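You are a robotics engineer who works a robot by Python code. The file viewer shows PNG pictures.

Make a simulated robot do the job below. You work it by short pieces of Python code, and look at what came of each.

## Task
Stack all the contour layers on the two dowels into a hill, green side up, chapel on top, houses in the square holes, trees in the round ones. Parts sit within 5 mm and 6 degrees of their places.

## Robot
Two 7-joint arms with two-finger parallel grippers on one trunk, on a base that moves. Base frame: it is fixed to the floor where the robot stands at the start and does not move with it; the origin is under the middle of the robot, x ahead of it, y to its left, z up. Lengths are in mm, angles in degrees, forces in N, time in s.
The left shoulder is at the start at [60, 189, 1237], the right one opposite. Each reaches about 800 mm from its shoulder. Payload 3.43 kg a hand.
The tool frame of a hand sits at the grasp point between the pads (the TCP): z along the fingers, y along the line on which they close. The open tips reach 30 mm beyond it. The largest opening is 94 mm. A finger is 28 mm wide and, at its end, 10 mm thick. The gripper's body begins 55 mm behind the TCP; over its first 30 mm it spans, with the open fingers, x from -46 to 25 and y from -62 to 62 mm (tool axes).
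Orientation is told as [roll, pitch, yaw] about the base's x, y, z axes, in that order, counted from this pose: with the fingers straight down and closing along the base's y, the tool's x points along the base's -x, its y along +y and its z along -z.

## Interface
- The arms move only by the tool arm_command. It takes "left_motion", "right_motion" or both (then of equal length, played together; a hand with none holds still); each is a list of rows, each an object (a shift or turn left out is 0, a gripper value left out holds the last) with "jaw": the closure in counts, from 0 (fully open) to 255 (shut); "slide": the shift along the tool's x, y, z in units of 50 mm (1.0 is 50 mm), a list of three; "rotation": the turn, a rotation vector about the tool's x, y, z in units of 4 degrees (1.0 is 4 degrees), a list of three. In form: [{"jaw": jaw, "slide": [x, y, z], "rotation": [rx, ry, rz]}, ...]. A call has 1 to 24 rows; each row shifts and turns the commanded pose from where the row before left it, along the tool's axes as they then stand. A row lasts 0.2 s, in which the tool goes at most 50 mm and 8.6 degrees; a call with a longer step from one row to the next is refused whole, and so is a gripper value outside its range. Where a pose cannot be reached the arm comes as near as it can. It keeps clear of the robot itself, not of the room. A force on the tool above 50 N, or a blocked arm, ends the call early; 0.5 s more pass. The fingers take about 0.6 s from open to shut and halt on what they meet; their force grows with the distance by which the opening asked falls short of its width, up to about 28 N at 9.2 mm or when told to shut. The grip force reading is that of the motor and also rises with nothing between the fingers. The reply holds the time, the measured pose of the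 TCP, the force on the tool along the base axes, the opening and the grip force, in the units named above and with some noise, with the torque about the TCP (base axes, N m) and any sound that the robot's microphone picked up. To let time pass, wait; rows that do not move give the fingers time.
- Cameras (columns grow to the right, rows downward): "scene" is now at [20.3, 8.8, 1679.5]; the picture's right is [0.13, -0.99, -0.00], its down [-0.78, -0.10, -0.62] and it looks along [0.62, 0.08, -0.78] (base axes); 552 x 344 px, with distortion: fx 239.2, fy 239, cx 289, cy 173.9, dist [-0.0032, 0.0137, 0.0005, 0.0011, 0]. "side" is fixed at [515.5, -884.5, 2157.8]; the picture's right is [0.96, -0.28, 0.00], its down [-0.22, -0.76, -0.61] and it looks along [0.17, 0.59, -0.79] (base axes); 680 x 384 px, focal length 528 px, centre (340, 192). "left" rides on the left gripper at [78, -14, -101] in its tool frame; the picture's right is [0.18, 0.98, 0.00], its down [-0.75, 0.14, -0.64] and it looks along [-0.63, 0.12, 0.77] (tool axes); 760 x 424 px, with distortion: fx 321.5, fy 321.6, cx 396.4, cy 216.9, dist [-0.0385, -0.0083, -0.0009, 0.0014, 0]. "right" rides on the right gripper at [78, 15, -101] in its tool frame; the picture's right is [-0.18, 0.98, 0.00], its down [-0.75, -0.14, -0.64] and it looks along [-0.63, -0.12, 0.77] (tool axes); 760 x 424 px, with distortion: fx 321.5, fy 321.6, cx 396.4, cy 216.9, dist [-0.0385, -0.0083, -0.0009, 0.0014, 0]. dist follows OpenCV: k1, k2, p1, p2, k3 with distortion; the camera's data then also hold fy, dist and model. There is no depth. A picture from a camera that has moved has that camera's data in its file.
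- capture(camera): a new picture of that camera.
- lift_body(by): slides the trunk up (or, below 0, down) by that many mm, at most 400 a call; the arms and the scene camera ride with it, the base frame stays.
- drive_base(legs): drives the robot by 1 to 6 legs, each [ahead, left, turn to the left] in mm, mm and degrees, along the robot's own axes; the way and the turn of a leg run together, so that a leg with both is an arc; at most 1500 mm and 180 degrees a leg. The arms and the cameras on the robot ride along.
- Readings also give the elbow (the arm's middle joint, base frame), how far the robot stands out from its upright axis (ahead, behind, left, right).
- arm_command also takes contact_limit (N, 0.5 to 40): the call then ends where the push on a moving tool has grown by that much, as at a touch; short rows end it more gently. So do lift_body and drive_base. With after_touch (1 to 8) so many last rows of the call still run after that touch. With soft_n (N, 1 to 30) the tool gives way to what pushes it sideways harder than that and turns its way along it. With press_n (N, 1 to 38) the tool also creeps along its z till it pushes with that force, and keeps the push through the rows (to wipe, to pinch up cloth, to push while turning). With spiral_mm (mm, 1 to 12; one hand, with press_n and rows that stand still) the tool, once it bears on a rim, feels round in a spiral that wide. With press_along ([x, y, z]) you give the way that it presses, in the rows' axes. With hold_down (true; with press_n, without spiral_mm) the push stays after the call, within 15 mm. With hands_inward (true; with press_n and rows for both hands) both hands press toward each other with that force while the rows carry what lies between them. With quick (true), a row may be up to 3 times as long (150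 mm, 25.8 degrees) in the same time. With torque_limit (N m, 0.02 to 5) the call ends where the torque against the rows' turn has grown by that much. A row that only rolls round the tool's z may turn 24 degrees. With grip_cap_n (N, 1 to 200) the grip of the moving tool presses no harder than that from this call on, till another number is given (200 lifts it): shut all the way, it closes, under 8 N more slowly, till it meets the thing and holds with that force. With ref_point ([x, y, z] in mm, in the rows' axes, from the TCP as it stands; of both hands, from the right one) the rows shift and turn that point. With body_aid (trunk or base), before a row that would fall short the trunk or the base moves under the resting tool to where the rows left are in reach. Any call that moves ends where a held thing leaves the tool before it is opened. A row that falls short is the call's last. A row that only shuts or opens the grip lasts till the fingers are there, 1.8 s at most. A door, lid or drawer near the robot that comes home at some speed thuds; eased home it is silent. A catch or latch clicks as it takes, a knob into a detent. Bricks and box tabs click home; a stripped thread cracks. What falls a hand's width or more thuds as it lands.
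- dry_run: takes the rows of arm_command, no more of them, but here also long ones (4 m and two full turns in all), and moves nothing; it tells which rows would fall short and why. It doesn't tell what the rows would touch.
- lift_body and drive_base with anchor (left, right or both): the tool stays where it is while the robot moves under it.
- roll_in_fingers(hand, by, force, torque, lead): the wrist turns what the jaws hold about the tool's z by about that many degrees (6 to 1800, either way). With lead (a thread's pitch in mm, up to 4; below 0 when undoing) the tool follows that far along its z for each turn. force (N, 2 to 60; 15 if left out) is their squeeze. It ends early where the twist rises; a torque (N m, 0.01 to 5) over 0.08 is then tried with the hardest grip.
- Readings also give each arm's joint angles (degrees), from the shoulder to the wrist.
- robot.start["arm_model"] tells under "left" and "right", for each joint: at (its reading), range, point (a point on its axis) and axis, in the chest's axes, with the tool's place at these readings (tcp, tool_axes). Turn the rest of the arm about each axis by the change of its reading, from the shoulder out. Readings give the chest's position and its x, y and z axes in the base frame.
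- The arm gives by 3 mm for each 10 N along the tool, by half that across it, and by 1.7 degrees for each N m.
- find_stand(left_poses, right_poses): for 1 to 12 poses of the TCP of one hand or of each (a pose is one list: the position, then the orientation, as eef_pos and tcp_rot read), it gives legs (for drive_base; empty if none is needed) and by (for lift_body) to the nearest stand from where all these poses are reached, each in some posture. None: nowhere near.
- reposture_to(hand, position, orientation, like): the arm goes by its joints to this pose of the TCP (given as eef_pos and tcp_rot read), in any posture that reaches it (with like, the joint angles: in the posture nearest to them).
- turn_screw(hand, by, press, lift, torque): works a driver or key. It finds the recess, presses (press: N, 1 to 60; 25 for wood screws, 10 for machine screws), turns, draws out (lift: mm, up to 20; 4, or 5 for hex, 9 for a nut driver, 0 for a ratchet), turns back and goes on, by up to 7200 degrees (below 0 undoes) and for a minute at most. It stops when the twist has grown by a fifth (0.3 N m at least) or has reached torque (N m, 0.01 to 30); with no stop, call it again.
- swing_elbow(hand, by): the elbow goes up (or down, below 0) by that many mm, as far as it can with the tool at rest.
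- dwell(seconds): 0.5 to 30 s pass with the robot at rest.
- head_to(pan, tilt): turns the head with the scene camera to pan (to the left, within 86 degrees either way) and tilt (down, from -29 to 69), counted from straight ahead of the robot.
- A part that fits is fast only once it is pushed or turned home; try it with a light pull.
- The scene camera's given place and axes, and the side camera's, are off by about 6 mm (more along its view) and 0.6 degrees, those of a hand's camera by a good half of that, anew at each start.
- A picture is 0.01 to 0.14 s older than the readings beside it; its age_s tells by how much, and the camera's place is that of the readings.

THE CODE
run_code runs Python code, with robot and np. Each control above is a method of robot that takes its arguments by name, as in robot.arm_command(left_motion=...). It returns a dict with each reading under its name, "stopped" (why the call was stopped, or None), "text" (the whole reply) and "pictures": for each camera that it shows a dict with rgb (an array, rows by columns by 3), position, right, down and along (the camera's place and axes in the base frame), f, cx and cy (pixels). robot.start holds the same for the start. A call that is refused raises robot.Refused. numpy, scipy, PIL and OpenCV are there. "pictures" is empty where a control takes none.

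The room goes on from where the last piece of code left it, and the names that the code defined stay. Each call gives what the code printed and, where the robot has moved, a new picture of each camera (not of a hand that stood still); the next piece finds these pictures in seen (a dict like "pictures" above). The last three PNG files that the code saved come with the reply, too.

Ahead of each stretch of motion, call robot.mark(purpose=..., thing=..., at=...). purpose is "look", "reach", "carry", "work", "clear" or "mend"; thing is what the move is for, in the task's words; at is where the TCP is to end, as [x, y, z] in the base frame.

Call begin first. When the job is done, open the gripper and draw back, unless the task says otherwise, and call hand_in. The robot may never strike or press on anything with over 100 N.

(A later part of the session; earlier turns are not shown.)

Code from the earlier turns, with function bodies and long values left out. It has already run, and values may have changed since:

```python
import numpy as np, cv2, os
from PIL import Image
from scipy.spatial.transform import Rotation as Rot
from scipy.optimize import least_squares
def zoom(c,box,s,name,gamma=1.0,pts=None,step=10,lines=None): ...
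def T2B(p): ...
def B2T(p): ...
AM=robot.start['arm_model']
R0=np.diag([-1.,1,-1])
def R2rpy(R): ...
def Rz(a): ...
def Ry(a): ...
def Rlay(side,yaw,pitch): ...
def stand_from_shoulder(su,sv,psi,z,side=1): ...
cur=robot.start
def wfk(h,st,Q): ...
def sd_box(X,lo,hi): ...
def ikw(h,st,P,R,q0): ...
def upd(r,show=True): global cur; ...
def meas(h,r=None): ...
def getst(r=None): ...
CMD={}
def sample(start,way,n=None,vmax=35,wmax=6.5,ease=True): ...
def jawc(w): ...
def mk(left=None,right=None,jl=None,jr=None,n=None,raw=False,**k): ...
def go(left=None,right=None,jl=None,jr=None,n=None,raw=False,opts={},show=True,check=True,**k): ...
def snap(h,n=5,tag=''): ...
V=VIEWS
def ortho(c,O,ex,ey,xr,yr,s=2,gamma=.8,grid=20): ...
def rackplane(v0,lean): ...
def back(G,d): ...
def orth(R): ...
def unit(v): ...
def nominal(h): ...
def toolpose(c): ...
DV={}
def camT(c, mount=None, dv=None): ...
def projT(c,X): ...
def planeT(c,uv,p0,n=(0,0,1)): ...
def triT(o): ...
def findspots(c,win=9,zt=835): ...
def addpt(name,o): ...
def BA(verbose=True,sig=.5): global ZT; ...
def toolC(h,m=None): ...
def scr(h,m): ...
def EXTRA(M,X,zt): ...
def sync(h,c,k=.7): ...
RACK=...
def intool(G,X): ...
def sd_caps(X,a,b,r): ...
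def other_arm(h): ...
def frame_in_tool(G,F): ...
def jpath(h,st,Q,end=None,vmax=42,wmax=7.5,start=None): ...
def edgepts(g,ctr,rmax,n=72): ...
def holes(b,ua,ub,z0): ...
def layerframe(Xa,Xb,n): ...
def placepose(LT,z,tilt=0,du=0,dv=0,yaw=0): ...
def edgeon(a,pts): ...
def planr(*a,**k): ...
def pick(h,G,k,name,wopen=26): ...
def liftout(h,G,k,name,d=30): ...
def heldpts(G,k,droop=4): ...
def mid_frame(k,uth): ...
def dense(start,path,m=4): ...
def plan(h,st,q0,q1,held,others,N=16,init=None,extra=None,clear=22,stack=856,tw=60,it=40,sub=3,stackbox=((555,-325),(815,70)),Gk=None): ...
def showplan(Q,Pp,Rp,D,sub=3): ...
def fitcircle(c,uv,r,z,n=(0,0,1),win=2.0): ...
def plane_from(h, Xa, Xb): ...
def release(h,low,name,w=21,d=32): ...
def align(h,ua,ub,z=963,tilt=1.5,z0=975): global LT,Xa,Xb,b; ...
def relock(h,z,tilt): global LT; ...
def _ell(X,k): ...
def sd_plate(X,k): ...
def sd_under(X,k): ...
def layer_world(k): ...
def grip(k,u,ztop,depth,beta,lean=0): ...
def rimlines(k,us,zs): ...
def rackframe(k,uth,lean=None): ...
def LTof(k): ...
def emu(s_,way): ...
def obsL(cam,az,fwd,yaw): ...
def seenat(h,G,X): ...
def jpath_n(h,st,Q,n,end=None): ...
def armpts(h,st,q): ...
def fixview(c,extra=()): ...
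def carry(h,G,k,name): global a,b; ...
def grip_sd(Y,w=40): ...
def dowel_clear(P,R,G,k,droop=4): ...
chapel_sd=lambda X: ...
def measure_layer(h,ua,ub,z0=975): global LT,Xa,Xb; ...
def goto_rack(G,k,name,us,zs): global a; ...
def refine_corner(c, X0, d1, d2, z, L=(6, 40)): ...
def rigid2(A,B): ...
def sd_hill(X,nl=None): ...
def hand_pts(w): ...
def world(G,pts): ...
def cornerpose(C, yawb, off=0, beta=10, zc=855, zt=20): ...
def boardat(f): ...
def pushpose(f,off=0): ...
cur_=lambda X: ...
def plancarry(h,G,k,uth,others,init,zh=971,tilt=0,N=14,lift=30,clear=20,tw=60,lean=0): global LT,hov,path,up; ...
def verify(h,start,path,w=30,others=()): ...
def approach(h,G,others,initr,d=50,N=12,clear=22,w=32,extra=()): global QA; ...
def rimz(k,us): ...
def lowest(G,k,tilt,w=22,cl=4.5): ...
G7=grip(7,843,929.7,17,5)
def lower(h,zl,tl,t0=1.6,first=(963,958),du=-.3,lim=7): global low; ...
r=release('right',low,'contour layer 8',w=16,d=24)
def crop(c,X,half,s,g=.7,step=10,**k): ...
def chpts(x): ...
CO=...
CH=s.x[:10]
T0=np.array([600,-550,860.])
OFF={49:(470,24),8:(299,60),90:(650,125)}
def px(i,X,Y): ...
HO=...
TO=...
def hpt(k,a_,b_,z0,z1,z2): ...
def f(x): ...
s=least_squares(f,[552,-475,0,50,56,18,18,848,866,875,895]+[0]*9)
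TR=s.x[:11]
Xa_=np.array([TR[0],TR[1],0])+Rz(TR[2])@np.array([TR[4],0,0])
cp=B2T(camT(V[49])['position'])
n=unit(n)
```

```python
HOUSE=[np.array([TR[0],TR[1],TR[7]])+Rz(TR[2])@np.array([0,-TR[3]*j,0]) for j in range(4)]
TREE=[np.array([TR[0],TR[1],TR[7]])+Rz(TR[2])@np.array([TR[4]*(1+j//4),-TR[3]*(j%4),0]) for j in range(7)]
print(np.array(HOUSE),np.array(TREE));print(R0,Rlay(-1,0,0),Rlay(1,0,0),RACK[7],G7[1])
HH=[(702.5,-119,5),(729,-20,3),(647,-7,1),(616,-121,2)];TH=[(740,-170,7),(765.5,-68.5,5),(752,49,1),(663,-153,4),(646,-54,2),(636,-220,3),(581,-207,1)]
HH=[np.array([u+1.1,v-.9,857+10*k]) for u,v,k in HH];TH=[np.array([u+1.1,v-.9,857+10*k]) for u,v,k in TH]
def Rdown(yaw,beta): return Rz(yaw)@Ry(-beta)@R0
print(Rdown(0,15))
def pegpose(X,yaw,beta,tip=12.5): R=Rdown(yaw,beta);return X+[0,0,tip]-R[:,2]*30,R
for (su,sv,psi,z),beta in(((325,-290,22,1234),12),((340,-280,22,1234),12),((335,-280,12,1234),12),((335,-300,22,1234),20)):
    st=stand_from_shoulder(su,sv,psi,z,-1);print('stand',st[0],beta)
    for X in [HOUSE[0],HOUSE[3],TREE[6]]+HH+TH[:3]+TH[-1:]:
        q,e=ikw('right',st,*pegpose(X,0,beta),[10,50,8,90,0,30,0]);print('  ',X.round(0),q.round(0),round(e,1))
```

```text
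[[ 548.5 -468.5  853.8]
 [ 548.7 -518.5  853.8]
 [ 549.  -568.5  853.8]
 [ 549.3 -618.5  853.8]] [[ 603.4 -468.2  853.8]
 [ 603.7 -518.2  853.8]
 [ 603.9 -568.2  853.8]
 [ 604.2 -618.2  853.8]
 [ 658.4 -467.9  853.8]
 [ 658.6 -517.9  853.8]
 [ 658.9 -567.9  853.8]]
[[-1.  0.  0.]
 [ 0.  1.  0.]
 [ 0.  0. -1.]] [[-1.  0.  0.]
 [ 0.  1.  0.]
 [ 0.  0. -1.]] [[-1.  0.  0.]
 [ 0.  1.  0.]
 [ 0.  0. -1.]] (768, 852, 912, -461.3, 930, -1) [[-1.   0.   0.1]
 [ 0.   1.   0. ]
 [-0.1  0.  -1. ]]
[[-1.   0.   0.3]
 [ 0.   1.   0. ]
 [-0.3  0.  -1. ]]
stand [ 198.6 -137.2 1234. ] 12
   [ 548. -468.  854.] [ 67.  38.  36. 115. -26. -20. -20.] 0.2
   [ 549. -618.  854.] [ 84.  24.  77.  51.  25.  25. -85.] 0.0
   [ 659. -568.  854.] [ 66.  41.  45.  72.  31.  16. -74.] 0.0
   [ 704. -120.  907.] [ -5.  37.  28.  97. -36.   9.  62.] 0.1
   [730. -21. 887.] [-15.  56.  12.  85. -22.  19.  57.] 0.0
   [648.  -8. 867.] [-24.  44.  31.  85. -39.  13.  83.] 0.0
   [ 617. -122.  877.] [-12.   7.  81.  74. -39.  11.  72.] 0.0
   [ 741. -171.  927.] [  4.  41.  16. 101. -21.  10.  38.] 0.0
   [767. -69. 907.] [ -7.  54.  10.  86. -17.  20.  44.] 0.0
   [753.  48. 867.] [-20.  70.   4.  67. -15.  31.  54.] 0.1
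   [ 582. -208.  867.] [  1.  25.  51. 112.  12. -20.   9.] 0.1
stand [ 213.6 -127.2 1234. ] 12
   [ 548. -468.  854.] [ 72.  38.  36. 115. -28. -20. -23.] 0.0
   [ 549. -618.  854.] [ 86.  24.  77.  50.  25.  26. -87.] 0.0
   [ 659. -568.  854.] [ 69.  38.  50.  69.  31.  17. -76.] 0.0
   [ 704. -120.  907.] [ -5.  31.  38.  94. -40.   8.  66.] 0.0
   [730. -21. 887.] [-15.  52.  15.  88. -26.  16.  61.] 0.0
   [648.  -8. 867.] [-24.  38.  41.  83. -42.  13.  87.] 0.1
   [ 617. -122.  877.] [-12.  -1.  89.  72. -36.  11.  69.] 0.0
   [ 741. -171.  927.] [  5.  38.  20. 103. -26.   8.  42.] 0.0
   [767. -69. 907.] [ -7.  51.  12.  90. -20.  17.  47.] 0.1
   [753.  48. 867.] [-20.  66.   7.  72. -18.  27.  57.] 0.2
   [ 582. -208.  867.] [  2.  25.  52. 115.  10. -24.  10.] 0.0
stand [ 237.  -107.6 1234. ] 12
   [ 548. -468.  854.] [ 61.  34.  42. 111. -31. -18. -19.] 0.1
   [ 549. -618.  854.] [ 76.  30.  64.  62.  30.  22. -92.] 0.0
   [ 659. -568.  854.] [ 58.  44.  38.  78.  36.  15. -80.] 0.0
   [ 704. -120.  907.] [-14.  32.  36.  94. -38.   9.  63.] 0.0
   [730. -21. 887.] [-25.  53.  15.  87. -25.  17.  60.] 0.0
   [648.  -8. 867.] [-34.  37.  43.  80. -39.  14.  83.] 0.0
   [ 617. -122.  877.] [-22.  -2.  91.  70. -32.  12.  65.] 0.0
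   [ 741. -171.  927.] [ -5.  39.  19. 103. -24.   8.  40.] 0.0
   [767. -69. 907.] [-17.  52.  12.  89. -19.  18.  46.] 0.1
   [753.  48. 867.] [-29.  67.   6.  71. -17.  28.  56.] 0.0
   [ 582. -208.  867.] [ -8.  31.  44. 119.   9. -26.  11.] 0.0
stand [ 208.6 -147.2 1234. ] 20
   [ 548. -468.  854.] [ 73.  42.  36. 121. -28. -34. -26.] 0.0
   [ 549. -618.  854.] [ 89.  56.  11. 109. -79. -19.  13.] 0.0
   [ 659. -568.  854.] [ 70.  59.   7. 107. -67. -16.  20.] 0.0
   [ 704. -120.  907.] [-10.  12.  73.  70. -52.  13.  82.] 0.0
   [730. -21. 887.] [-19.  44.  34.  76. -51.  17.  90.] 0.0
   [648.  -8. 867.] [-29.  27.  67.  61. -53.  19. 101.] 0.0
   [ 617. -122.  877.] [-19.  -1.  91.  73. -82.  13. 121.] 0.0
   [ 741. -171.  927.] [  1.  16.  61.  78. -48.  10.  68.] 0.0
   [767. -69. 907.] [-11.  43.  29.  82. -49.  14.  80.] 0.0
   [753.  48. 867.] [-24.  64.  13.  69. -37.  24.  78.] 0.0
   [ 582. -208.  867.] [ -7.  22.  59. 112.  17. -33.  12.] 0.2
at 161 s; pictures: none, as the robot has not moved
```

```python
st2=getst();st3=stand_from_shoulder(315,-265,22,1234,-1);st3L=(st3[0]-[0,0,90],st3[1]);print(st3[0]-st2[0])
cL=np.array([78,-14,-101.]);AL=np.array([[.18,.98,0],[-.75,.14,-.64],[-.63,.12,.77]])
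def pixL(P,R,X):
    Y=((np.array(X,float)-P)@R-cL)@AL.T;return np.c_[396+321*Y[:,0]/Y[:,2],217+321*Y[:,1]/Y[:,2]],np.linalg.norm(Y,axis=1)
qL0=np.array(cur['left_joint angles']);hp=hand_pts(94);Pl=np.array([725,-350,995.]);rgL=np.array(AM['left']['range'])
def ev(q):
    o=[]
    for st in(st2,st3,st3L):
        P,R,J=wfk('left',st,[q]);o.append((P[0],R[0],J[0]))
    return o
def res(q):
    A,B,C=ev(q);X=world(C[:2],hp);cam=A[0]+A[1]@cL
    u1,d1=pixL(*A[:2],[Pl]);u2,d2=pixL(*B[:2],[[790,-196,945]]);u3,d3=pixL(*C[:2],HH+TH);U=np.r_[u1,u2,u3];w=np.r_[3,2,[.25]*11]
    r=[(q-qL0)*.15,np.maximum(160-X[:,1],0),np.maximum(905-X[:,2],0),[(cam[2]-Pl[2])*.12,d1[0]*.03],np.maximum(U[:,1]-115,0)*w*.2,np.maximum(30-U[:,1],0)*w*.5,np.maximum(np.abs(U[:,0]-390)-310,0)*w*.5,[max(q[5]-48,0)*5,max(18-q[5],0)*5],np.maximum(rgL[:,0]+12-q,0)*5,np.maximum(q-rgL[:,1]+12,0)*5]
    return np.concatenate(r)
for q0 in ([10,40,30,80,60,40,120],[10,40,30,80,-60,40,150],[20,50,10,80,70,45,60]):
    s=least_squares(res,q0);q=s.x;A,B,C=ev(q);print(round(s.cost),q.round(0),'TCP',A[0].round(0),'cam',(A[0]+A[1]@cL).round(0),A[1][:,2].round(2));print(pixL(*A[:2],[Pl]),pixL(*B[:2],[[790,-196,945]]));print(pixL(*C[:2],HH+TH)[0].round(0).tolist())
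```

```text
[ -5.7 211.1  -0.4]
342 [ 10.  38.  13.  95.  47.  43. 128.] TCP [ 591.   12. 1047.] cam [ 633.   92. 1139.] [ 0.3 -0.4 -0.9]
(array([[676.7, 116.8]]), array([474.7])) (array([[681.1,  63.8]]), array([560.8]))
[[664.0, 126.0], [633.0, 59.0], [555.0, 135.0], [590.0, 186.0], [719.0, 113.0], [699.0, 44.0], [599.0, -13.0], [639.0, 163.0], [582.0, 151.0], [633.0, 188.0], [592.0, 213.0]]
430 [ 11.  91.   4.  15. -83.  43. 160.] TCP [ 702.  378. 1055.] cam [ 756.  262. 1064.] [ 0.2  0.9 -0.3]
(array([[260.5,  81.5]]), array([617.1])) (array([[260.8, 129.5]]), array([681.6]))
[[254.0, 71.0], [240.0, 95.0], [182.0, 34.0], [201.0, 19.0], [281.0, 89.0], [273.0, 112.0], [225.0, 123.0], [238.0, 49.0], [201.0, 35.0], [231.0, 39.0], [198.0, 8.0]]
342 [ 10.  38.  13.  95.  47.  43. 128.] TCP [ 591.   12. 1047.] cam [ 633.   92. 1139.] [ 0.3 -0.4 -0.9]
(array([[676.7, 116.8]]), array([474.7])) (array([[681.1,  63.8]]), array([560.8]))
[[664.0, 126.0], [633.0, 59.0], [555.0, 135.0], [590.0, 186.0], [719.0, 113.0], [699.0, 44.0], [599.0, -13.0], [639.0, 163.0], [582.0, 151.0], [633.0, 188.0], [592.0, 213.0]]
at 161 s; pictures: none, as the robot has not moved
```

```python
s=least_squares(res,[10,40,30,80,60,40,120]);qLo=s.x
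Gch=pegpose(np.array([CH[0],CH[1],839.1]),CH[2],0,5.5);print(Gch[0])
qc,e=ikw('right',st2,*back(Gch,62),[15,45,6,95,0,26,18]);print(qc.round(0),e)
qn=np.array(cur['right_joint angles']);ini=np.array([qn,[-24,42,50,88,42,-72,72],[-10,34,40,103,22,-55,56],[2,32,28,108,6,-28,42],[9,34,16,106,0,-2,30],qc])
_oa=other_arm
path,ok=approach('right',Gch,[],ini,d=62,w=46,clear=20);print(ok)
pathR=path
def arm_caps(h,st,q):
    P,R,J=wfk(h,st,[q]);return (P[0],R[0]),J[0]
def armsd(G,J):
    def f(X):
        Y=(X-G[0])@G[1]
        return np.minimum.reduce([sd_box(Y,(-16,-64,-55),(16,64,30)),sd_box(Y,(-46,-52,-135),(28,52,-55)),sd_box(Y,(0,-35,-150),(100,35,-95)),sd_caps(X,J[5],J[6],48),sd_caps(X,J[4],J[5],48),sd_caps(X,J[3],J[4],62),sd_caps(X,J[2],J[3],62),sd_caps(X,J[1],J[2],62)])
    return f
n=len(pathR);sm=lambda t:t*t*(3-2*t);QL=np.array([qL0+(qLo-qL0)*sm(min(1,(i+1)/(n-3))) for i in range(n)]);P_,R_,J_=wfk('left',st2,QL)
P0_,R0_,_=wfk('left',st2,[qL0]);dP=CMD['left'][0]-P0_[0];dR=CMD['left'][1]@R0_[0].T
pathL=[(p+dP,orth(dR@r_)) for p,r_ in zip(P_,R_)]
print([round(armsd(pathL[i],J_[i])(world(pathR[i],hand_pts(46))).min()) for i in range(n)])
print([round(sd_hill(world(pathL[i],hand_pts(94))).min()) for i in range(n)])
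m,_=mk(left=pathL,right=pathR,raw=True);print(robot.dry_run(**m)['text'])
```

```text
[ 713.8 -386.4  874.6]
[ 9. 50. 11. 98.  0. 20. 21.] 0.00045814745959712604
0.002506109001799141 0.00045814745959712604
[-34.  55.  55.  62.  58. -80.  83.] [ 712. -198.  958.] [ 99.  -2. -10.] [10.  0. 99.] -7 8
[-27.  39.  61.  80.  40. -79.  81.] [ 703. -230.  983.] [ 97.  15. -20.] [16. 19. 97.] 18 6
[-18.  32.  59.  92.  25. -69.  74.] [ 700. -262.  975.] [ 88.  23. -41.] [30. 39. 87.] 28 8
[ -8.  29.  51. 101.  12. -50.  64.] [ 704. -292.  966.] [ 73.  24. -64.] [41. 60. 69.] 39 8
[ -0.  30.  39. 104.   3. -27.  53.] [ 711. -322.  962.] [ 53.  19. -83.] [42. 79. 45.] 23 7
[  5.  36.  25. 104.  -0.  -2.  39.] [ 716. -353.  962.] [ 29.   9. -95.] [34. 92. 19.] 22 7
[ 9. 50. 11. 98.  0. 20. 21.] [ 714. -386.  937.] [   0.   -0. -100.] [14. 99.  0.] 2 7
cost 1047
14 s
{'hill': -4.3, 'chapel': 1.6, 'arm': 16.3, 'table': 42.6} hill along [-4.0, 11.0, 21.0, 18.0, 20.0, 22.0, 24.0, 29.0, 37.0, 40.0, 41.0, 45.0, 50.0, 55.0, 62.0, 64.0, 57.0, 53.0]
17 every row is in reach [[711.0, -205.0, 973.0], [706.0, -220.0, 985.0], [701.0, -236.0, 982.0], [700.0, -250.0, 979.0]]
False
[32, 23, 26, 49, 78, 106, 129, 144, 162, 182, 202, 220, 237, 252, 267, 279, 285]
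[96, 97, 98, 98, 104, 110, 118, 124, 128, 130, 134, 134, 134, 134, 134, 134, 134]
every row is in reach
at 161 s; pictures: scene, side
```

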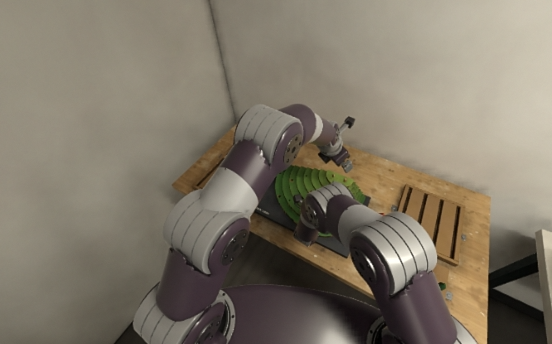

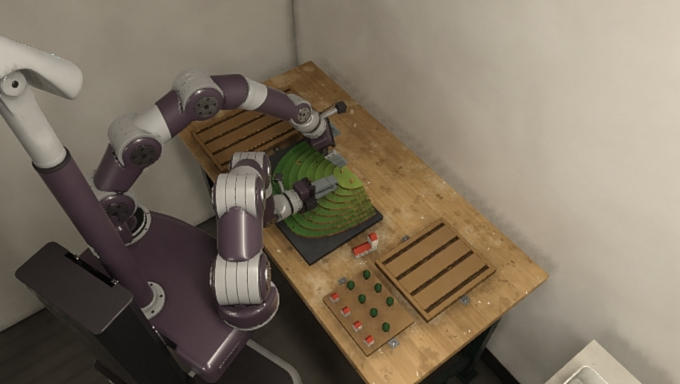

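```python
CHP=(np.array([CH[0],CH[1],839.1]),Rz(CH[2]))
def chapel_sd(X):
    Y=(X-CHP[0])@CHP[1];return np.minimum(sd_box(Y,(-36,-14,0),(36,14,30.5)),sd_box(Y,(17.5,-14,0),(36,14,67)))
path,ok=approach('right',Gch,[],ini,d=62,w=18,clear=18);print(ok);pathR=path;n=len(pathR)
verify('right',pathR[7],pathR[8:]+[Gch],46)
QL=np.array([qL0+(qLo-qL0)*sm(min(1,(i+1)/(n-3))) for i in range(n)]);P_,R_,J_=wfk('left',st2,QL)
pathL=[(p+dP,orth(dR@r_)) for p,r_ in zip(P_,R_)]
print([round(armsd(pathL[i],J_[i])(world(pathR[i],hand_pts(18))).min()) for i in range(n)])
m,_=mk(left=pathL,right=pathR,raw=True);print(robot.dry_run(**m)['text'])
```

```text
0.002506109001799141 0.00045814745959712604
[-34.  55.  55.  62.  58. -80.  83.] [ 712. -198.  958.] [ 99.  -2. -10.] [10.  0. 99.] 7 8
[-25.  44.  51.  83.  44. -72.  73.] [ 727. -234.  976.] [ 96.   6. -28.] [25. 27. 93.] 17 8
[-14.  37.  43.  98.  28. -60.  62.] [ 740. -269.  988.] [ 87.  13. -48.] [35. 52. 78.] 19 6
[ -4.  33.  35. 106.  14. -42.  50.] [ 747. -304.  992.] [ 72.  17. -67.] [37. 72. 58.] 21 6
[  3.  34.  26. 108.   3. -22.  41.] [ 745. -337.  988.] [ 53.  16. -83.] [32. 87. 37.] 44 6
[  7.  39.  18. 106.  -0.  -0.  31.] [ 733. -364.  973.] [ 29.   8. -95.] [25. 96. 15.] 28 7
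[ 9. 50. 11. 98.  0. 20. 21.] [ 714. -386.  937.] [   0.   -0. -100.] [14. 99.  0.] 4 7
cost 379
8 s
{'hill': 9.6, 'chapel': 3.4, 'arm': 21.0, 'table': 42.6} hill along [10.0, 12.0, 12.0, 15.0, 20.0, 26.0, 33.0, 42.0, 51.0, 56.0, 62.0, 67.0, 73.0, 76.0, 78.0, 73.0, 63.0, 59.0]
17 every row is in reach [[716.0, -206.0, 962.0], [721.0, -220.0, 969.0], [726.0, -233.0, 976.0], [732.0, -247.0, 981.0]]
False
{'hill': 18.9, 'chapel': 8.3, 'arm': 28.4, 'table': -19.4} hill along [51.0, 53.0, 55.0, 57.0, 59.0, 61.0, 62.0, 63.0, 65.0, 67.0, 69.0, 69.0, 70.0, 69.0, 68.0, 64.0, 58.0, 55.0, 53.0, 27.0, 19.0]
[53, 43, 35, 37, 62, 80, 102, 130, 160, 189, 215, 236, 252, 264, 274, 282, 285]
every row is in reach
at 161 s; pictures: scene, side
```

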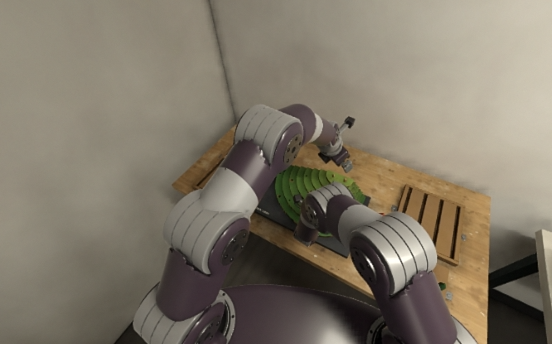

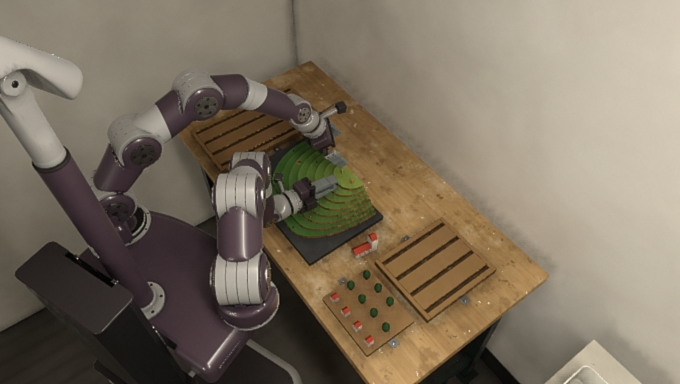

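```python
robot.mark(purpose='reach',thing='chapel',at=list(T2B(Gch[0])))
r=go(left=pathL,right=pathR,jr=[None]*7+[jawc(46)]+[None]*(n-8),raw=True)
a=snap('right');print(a['id'],fixview(a));b=snap('left',8);print(b['id'],fixview(b))
EDG=[('nlb','nlt'),('nlt','nr'),('nr','nrt'),('nlb','flb'),('nlt','et'),('et','tln'),('tln','tlf'),('tln','trn'),('trn','trf'),('trn','tRn'),('flb','tlf')]
P=chpts(CH);zoom(a,(280,0,520,240),5,'a.png',.7,step=20,lines=[projT(a,[P[i],P[j]]) for i,j in EDG]);Image.fromarray(b['rgb']).save('b.png')
```

```text
t 165.6 stopped: None
  left [ 591.9    9.7 1047.1] [  29.3    7.9 -160.5] F [-0.3 -0.1  0.1] T [0.0, 0.01, 0.02] w 94.0 0.2 q [10.0, 29.3, 32.9, 82.2, 45.7, 44.8, 129.6]
  right [ 715.2 -386.   936.5] [-0.2  0.2 -8.8] F [ 0.2  0.2 -0.2] T [0.0, 0.03, 0.0] w 45.8 0.0 q [9.2, 50.2, 12.9, 96.9, -0.3, 20.0, 21.8]
  > left joints allow a turn about the tool's z of: [310.0, -40.0]
  > right joints allow a turn about the tool's z of: [150.0, -190.0]
  chest [294.9, -236.6, 1242.4]
   left rows 17 meas-cmd [ 1.2 -2.4  1.1] [-0.03, -0.21, -0.07]
   right rows 17 meas-cmd [ 1.4  0.4 -0.1] [-0.17, 0.23, -0.56]
91 3
92 3
at 166 s; pictures: scene, right, left, side, a.png, b.png
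```

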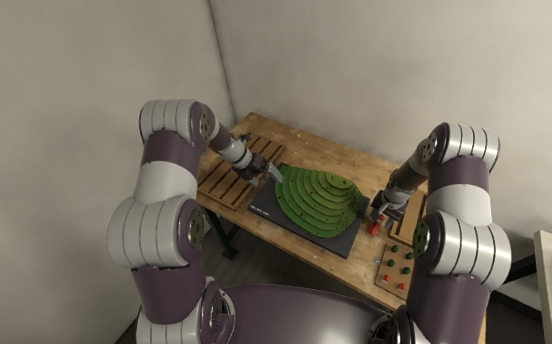

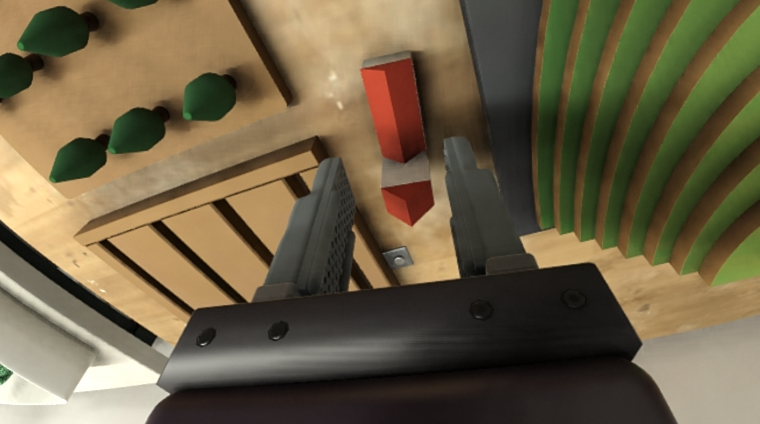

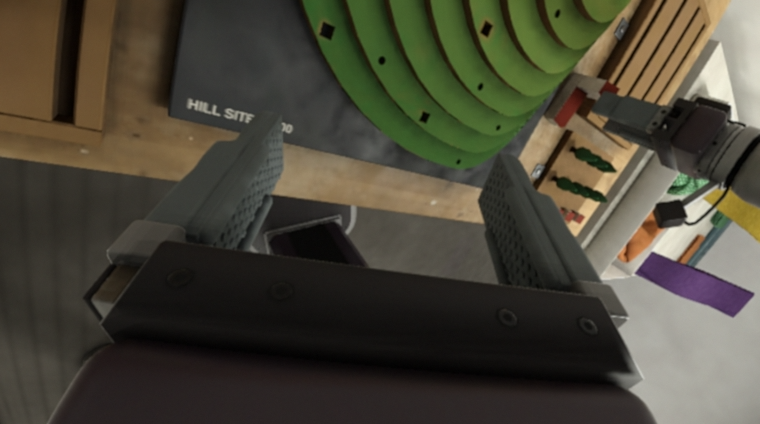

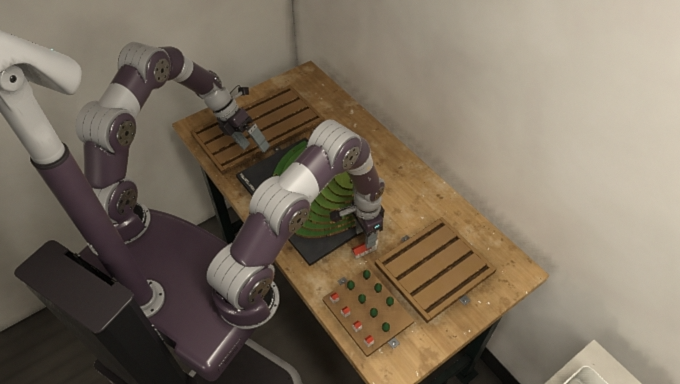

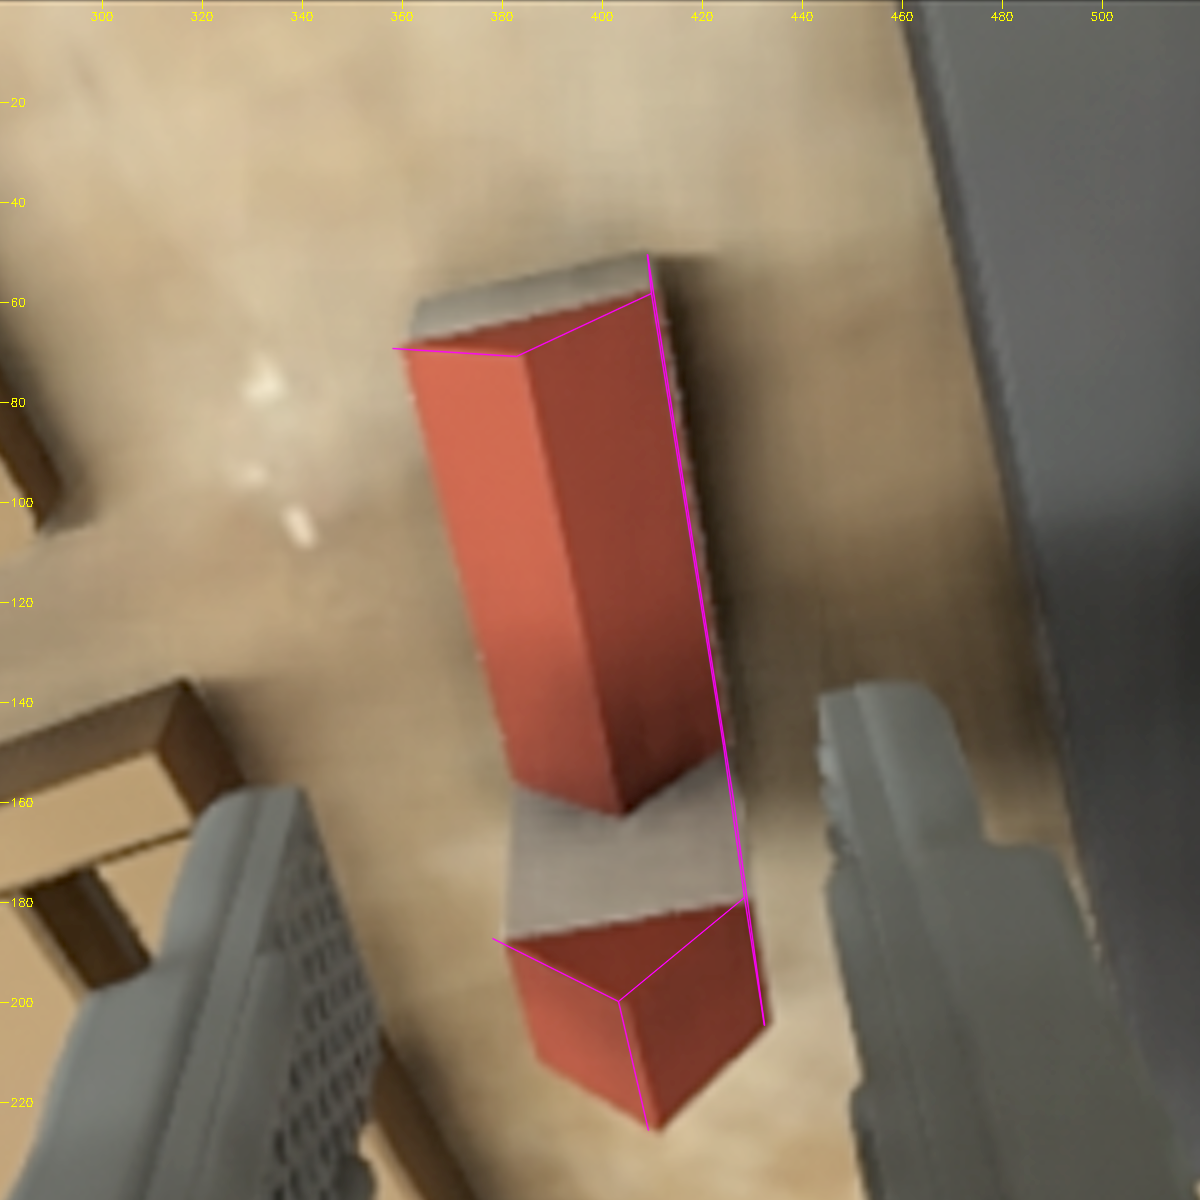

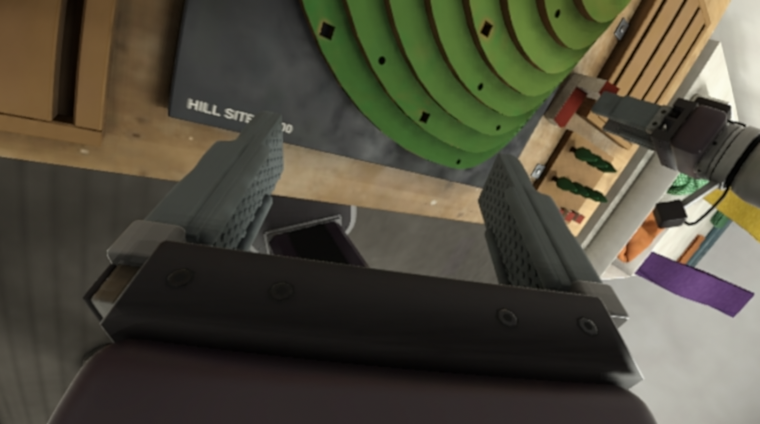

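```python
def chpts(x):
    u0,v0,yaw,L,W,h1,hr,Lt,ht,htr=x;R=Rz(yaw);o=np.array([u0,v0,839.1]);return {k:o+R@np.array(v) for k,v in chloc(x).items()}
def chloc(x):
    u0,v0,yaw,L,W,h1,hr,Lt,ht,htr=x;a_=L/2;w=W/2
    return {k:np.array(v,float) for k,v in dict(nlb=(-a_,w,0),nrb=(-a_,-w,0),frb=(a_,-w,0),nlt=(-a_,w,h1),nr=(-a_,0,hr),rt=(a_-Lt,0,hr),nrt=(-a_,-w,h1),flb=(a_,w,0),flt=(a_,w,h1),et=(a_-Lt,w,h1),tln=(a_-Lt,w,ht),tlf=(a_,w,ht),trn=(a_-Lt,0,htr),trf=(a_,0,htr),tRn=(a_-Lt,-w,ht),tRf=(a_,-w,ht)).items()}
CO2=CO+[(91,k,280+(X-2)/5,(Y-2)/5) for k,X,Y in(('nlb',648,251),('nrb',417,300),('nlt',655,291),('nrt',401,345),('nr',521,357),('tln',748,900),('tRn',503,940),('trn',621,1001),('trf',655,1133),('tlf',772,1024),('tRf',540,1060),('rt',622,817))]
def f(x):
    P=chpts(x[:10]);r=[]
    for i,k,px_,py in CO2:
        d={91:np.zeros(3),66:x[10:13],64:x[13:16],90:x[16:19]}[i];r+=list((projT(V[i],[P[k]+d])[0]-[px_,py])*(1 if i>=90 else .4))
    return np.r_[r,x[10:]/1.0]
s=least_squares(f,np.r_[CH,np.zeros(9)]);CH=s.x[:10];print(s.x.round(2),np.abs(s.fun).max(),s.fun.std())
Pt,Rt,_,_=toolpose(a);print('tool',Pt,DV.get(a['id']),CMD['right'][0])
sync('right',a);print(CMD['right'][0],np.round(R2rpy(CMD['right'][1]),2))
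Gch=pegpose(np.array([CH[0],CH[1],839.1]),CH[2],0,5.5)
st=getst();camL=B2T(camT(b)['position'])
for Pt,ax,ang in(((722,-365,1010),(1,-.3,0),48),((722,-365,1010),(1,-.5,0),52),((722,-365,1020),(1,-.15,0),45)):
    R=Rot.from_rotvec(unit(ax)*np.radians(ang)).as_matrix()@Gch[1];Pt=np.array(Pt,float);bot=Pt+R[:,2]*35.5
    q,e=ikw('right',st,Pt,R,cur['right_joint angles']);print(q.round(0),round(e,1),'bottom',bot.round(0),'dot',(R[:,2]@unit(camL-bot)).round(2),projT(b,[bot]).round(0))
```

```text
[ 713.8 -385.7   -8.    71.4   27.3   17.6   30.8   17.8   52.    67.1    0.    -0.5    0.2    0.4   -0.6    0.     0.1   -0.2    0.3] 1.0300067007800635 0.38351693854761226
tool [ 715.2 -387.   935.6] [-0.   0.3  0.3 -0.  -0.   0.1] [ 713.8 -386.4  936.6]
[ 714.8 -386.7  936. ] [-0.1  0.1 -8.6]
[ 28.  28.  47.  86.  83.  47. -72.] 0.1 bottom [ 730. -340.  986.] dot 0.39 [[662. 109.]]
[ 28.  15.  70.  74.  93.  48. -82.] 0.0 bottom [ 735. -340.  988.] dot 0.37 [[667. 106.]]
[ 27.  35.  32.  92.  73.  48. -61.] 0.0 bottom [ 726. -340.  995.] dot 0.41 [[668. 115.]]
at 166 s; pictures: none, as the robot has not moved
```

```python
robot.mark(purpose='reach',thing='chapel',at=list(T2B(Gch[0])))
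w=sample(CMD['right'],[back(Gch,30),Gch],vmax=22)
r=go(raw=True,right=w+[Gch,Gch],jr=[None]*(len(w)-1)+[jawc(38),255,255])
a=snap('right');print(a['id'],fixview(a));P=chpts(CH);zoom(a,(280,0,520,240),5,'a.png',.7,step=20,lines=[projT(a,[P[i],P[j]]) for i,j in EDG])
```

```text
t 167.7 stopped: None
  left [ 591.9    9.7 1047.1] [  29.3    7.9 -160.5] F [-0.6  0.1 -0.5] T [0.01, -0.0, 0.02] w 94.0 0.1 q [10.0, 29.3, 32.9, 82.2, 45.7, 44.9, 129.7]
  right [ 713.8 -385.8  874.7] [-0.2 -0.2 -7.8] F [ 0.4 -0.4 -0.4] T [-0.01, -0.02, 0.03] w 27.3 27.9 q [8.9, 59.2, 14.9, 90.8, -0.9, 14.7, 21.8]
  > right joints allow a turn about the tool's z of: [150.0, -190.0]
  chest [295.0, -236.6, 1242.3]
   right rows 7 meas-cmd [ 0.  -0.1  0.1] [-0.23, -0.17, 0.24]
93 3
at 168 s; pictures: scene, right, side, a.png
```

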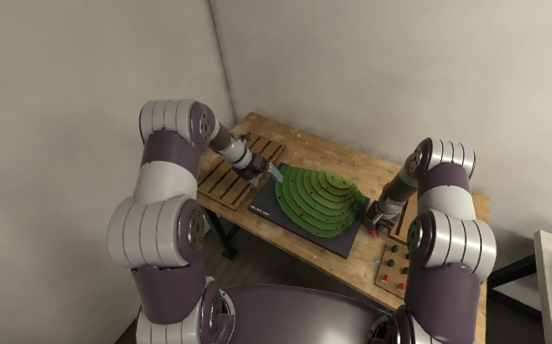

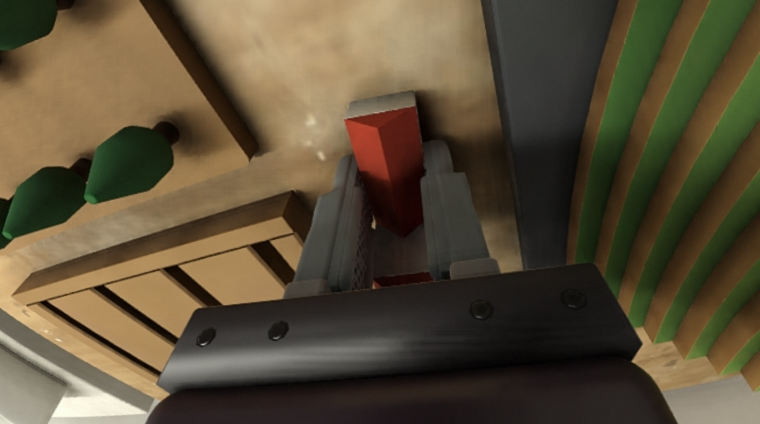

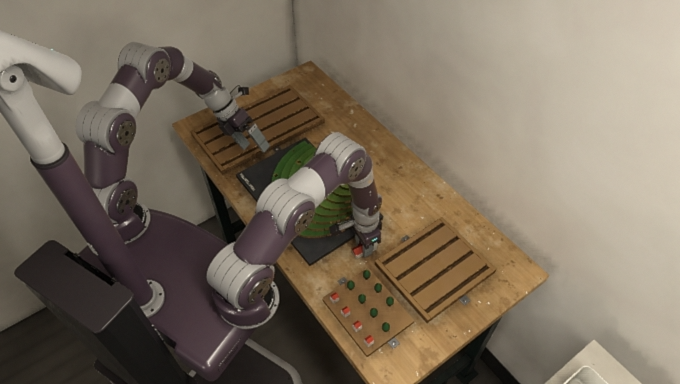

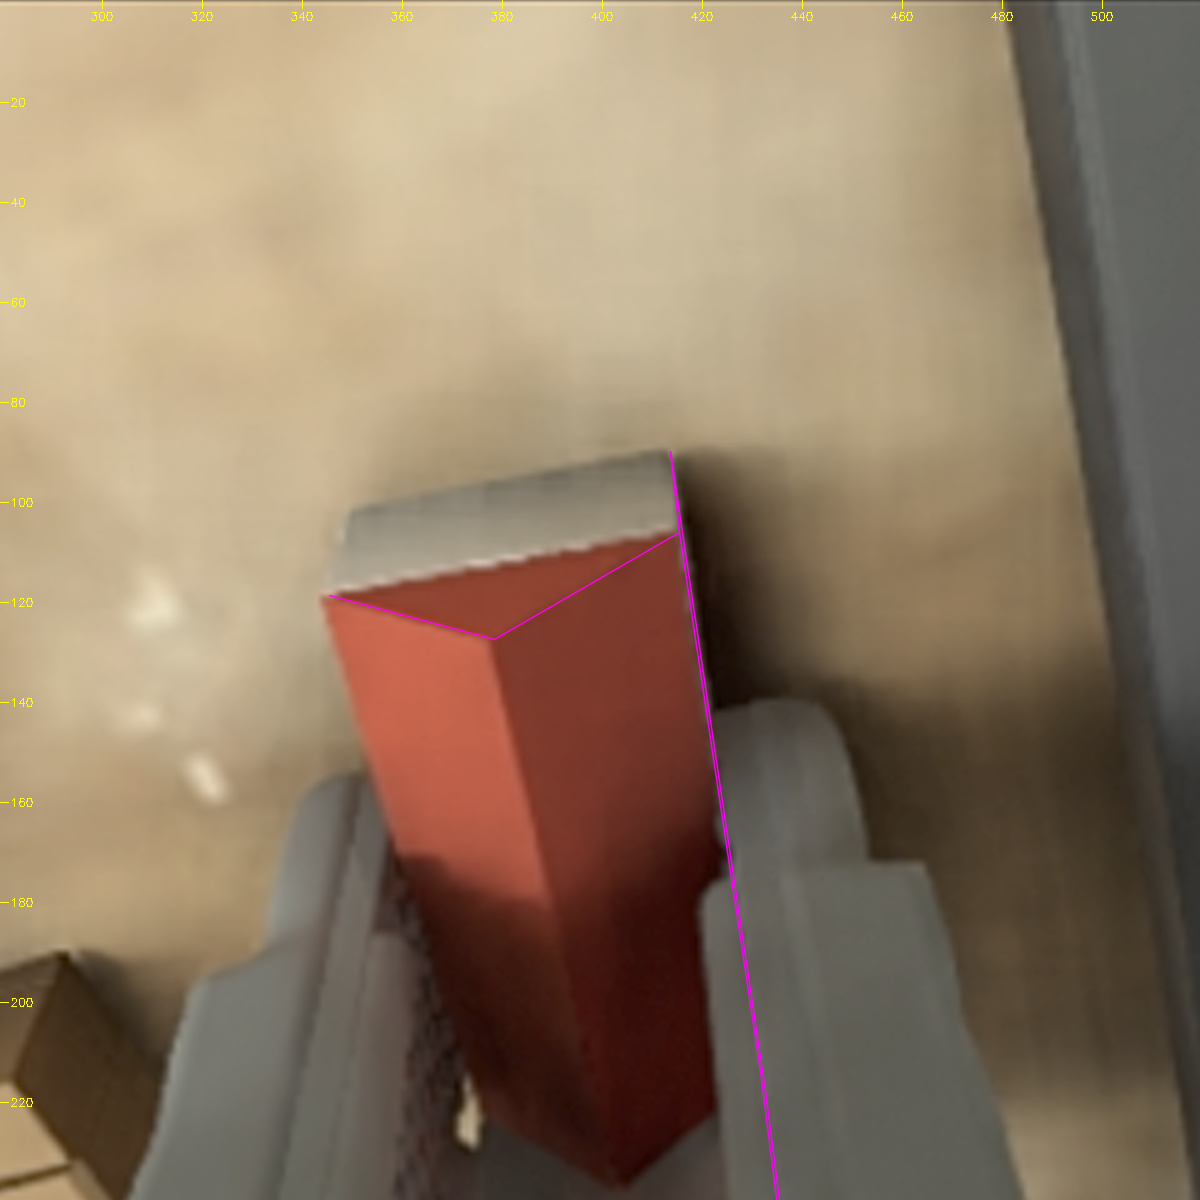

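```python
V_chg=a
Pt,Rt,_,_=toolpose(a);CHT=frame_in_tool((Pt+DV[a['id']][:3],Rt),(np.array([CH[0],CH[1],839.1]),Rz(CH[2])));print(CHT[0],Rot.from_matrix(CHT[1]@R0).as_rotvec(degrees=True))
ax=unit((1,-.15,0));rt=lambda d:Rot.from_rotvec(ax*np.radians(d)).as_matrix()@Gch[1]
look=(np.array([724,-364,1020.]),rt(46))
w=sample(CMD['right'],[(Gch[0]+[0,0,22],Gch[1]),(Gch[0]+[2,2,65],rt(7)),(Gch[0]+[6,10,115],rt(25)),look],vmax=28,wmax=6.5)
cp=np.array(list(chloc(CH).values()))@CHT[1].T+CHT[0]
print(len(w),[round(sd_hill(world(p,np.r_[cp,hand_pts(27)])).min()) for p in w])
robot.mark(purpose='look',thing='chapel sockets',at=list(T2B(look[0])))
r=go(raw=True,right=w)
b=snap('left',12);print(b['id'],fixview(b));uv=projT(b,[world(meas('right'),CHT[0][None])[0]])[0]
zoom(b,(uv[0]-45,uv[1]-50,uv[0]+55,uv[1]+50),11,'a.png',.6)
```

```text
[-0.2  0.1 35.6] [-0.2  0.2  0.2]
10 [28, 39, 58, 76, 92, 98, 104, 107, 111, 112]
t 170.2 stopped: None
  left [ 592.     9.5 1047.1] [  29.3    7.9 -160.5] F [-0.5  0.2 -0.6] T [0.08, -0.03, 0.02] w 94.0 0.1 q [10.0, 29.4, 32.9, 82.1, 45.7, 44.9, 129.7]
  right [ 724.  -363.4 1021.8] [45.8 -0.6 -8.2] F [ 0.2  0.3 -0.6] T [-0.01, -0.01, 0.01] w 27.3 27.9 q [26.8, 34.6, 32.1, 91.4, 73.3, 48.3, -61.0]
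  > right joints allow a turn about the tool's z of: [240.0, -120.0]
  chest [294.9, -237.0, 1242.4]
   right rows 10 meas-cmd [-0.   0.6  1.8] [-0.23, -0.22, -0.01]
94 4
at 170 s; pictures: scene, right, side, a.png
```

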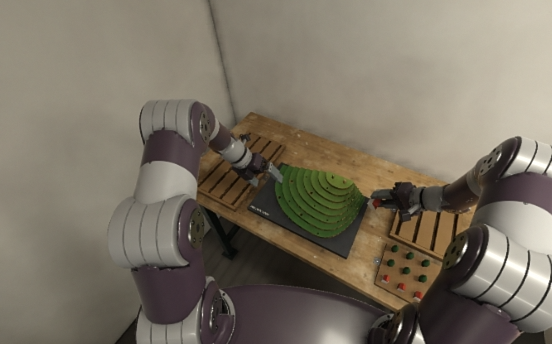

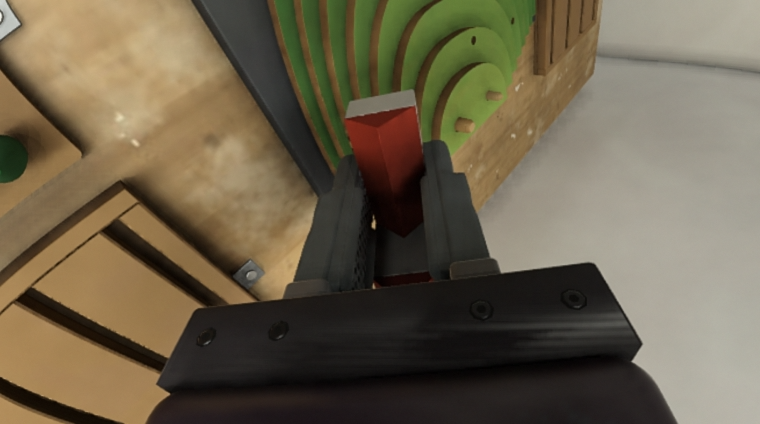

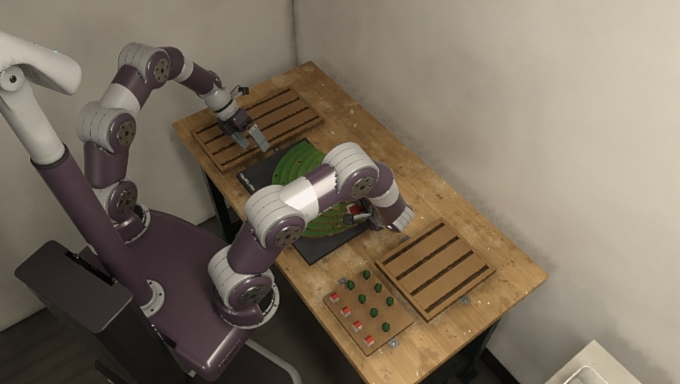

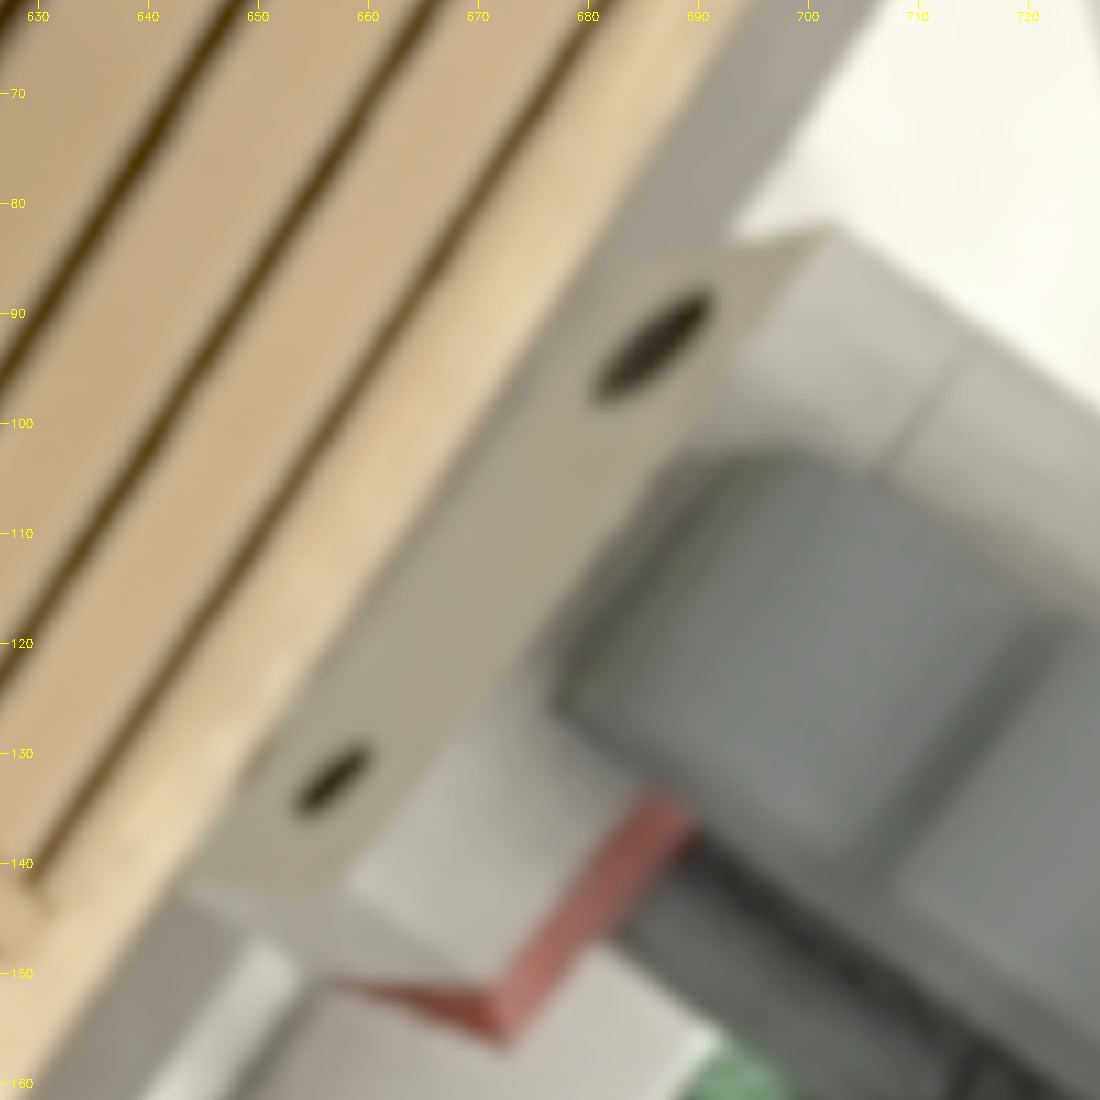

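```python
Pm,Rm=meas('right');O=Pm+Rm@CHT[0];Rc=Rm@CHT[1]
o=ortho(camT(b),O,Rc[:,0],Rc[:,1],(-50,50),(-25,25),12,.6,grid=10)
for x in(-35.7,35.7): cv2.line(o,(int((x+50)*12),0),(int((x+50)*12),600),(255,0,255),1)
for y in(-13.7,13.7): cv2.line(o,(0,int((25-y)*12)),(1200,int((25-y)*12)),(255,0,255),1)
Image.fromarray(o).save('a.png')
g=ortho(camT(b),O,Rc[:,0],Rc[:,1],(-50,50),(-25,25),12,1,grid=0).astype(float).mean(2)
from scipy.ndimage import label
sub=g[160:440];bg=np.median(sub[:,450:750]);m=sub<(bg+sub.min())/2;lab,nl=label(m)
for i in range(1,nl+1):
    yy,xx=np.where(lab==i)
    if len(xx)>2000: print('x',(xx.mean()/12-50).round(2),'y',(25-(yy.mean()+160)/12).round(2),'dx',(xx.max()-xx.min())/12,'dy',(yy.max()-yy.min())/12)
```

```text
x 23.42 y -0.86 dx 11.666666666666666 dy 11.333333333333334
x -24.9 y -0.57 dx 7.583333333333333 dy 7.583333333333333
at 170 s; pictures: a.png
```

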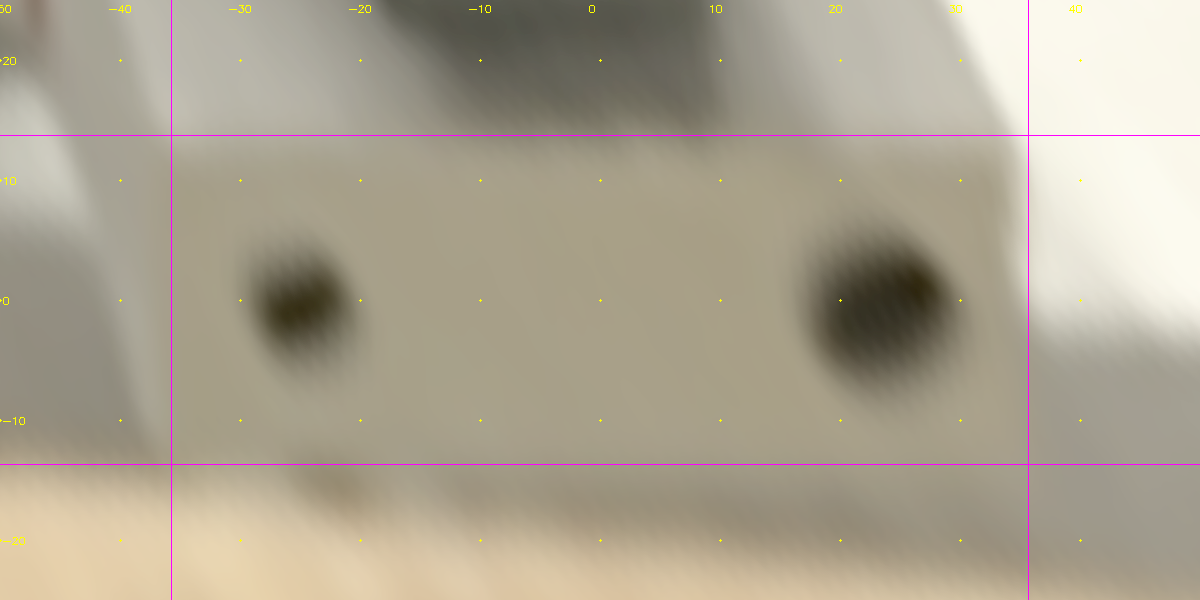

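```python
st=getst();D=np.array([189,-112,0])-st[0]*[1,1,0];d=st[1].T@D;print(D,d)
robot.mark(purpose='carry',thing='chapel',at=list(T2B(CMD['right'][0]+D)))
r=robot.drive_base(legs=[[float(d[0]),float(d[1]),0.]]);upd(r)
for h in CMD: CMD[h]=meas(h)
print(getst())
a=snap('right',8);print(a['id'],fixview(a),DV.get(a['id']));b=snap('left',8);print(b['id'],fixview(b),DV.get(b['id']))
```

```text
[ -6.5 211.9   0. ] [ 73.3 198.9   0.1]
t 172.3 stopped: None
  left [ 584.   226.2 1046.2] [  29.     7.5 -160.3] F [-0.4 -0.1  0.4] T [-0.01, 0.0, 0.01] w 94.0 0.0 q [9.9, 29.5, 32.7, 82.1, 45.1, 44.9, 130.3]
  right [ 715.9 -147.1 1020.5] [45.6 -0.5 -7.9] F [ 0.2  0.6 -0.6] T [0.0, 0.01, -0.03] w 27.3 27.8 q [26.8, 34.7, 32.1, 91.3, 73.1, 48.2, -60.9]
  chest [213.1, -38.8, 1242.7]
(array([ 186.8, -109.7, 1242.7]), array([[ 0.9, -0.4,  0. ],
       [ 0.4,  0.9,  0. ],
       [-0. , -0. ,  1. ]]))
95 0 None
96 2 [-0.3 -0.2  0.1 -0.1  0.  -0.1]
at 172 s; pictures: scene, right, left, side
```

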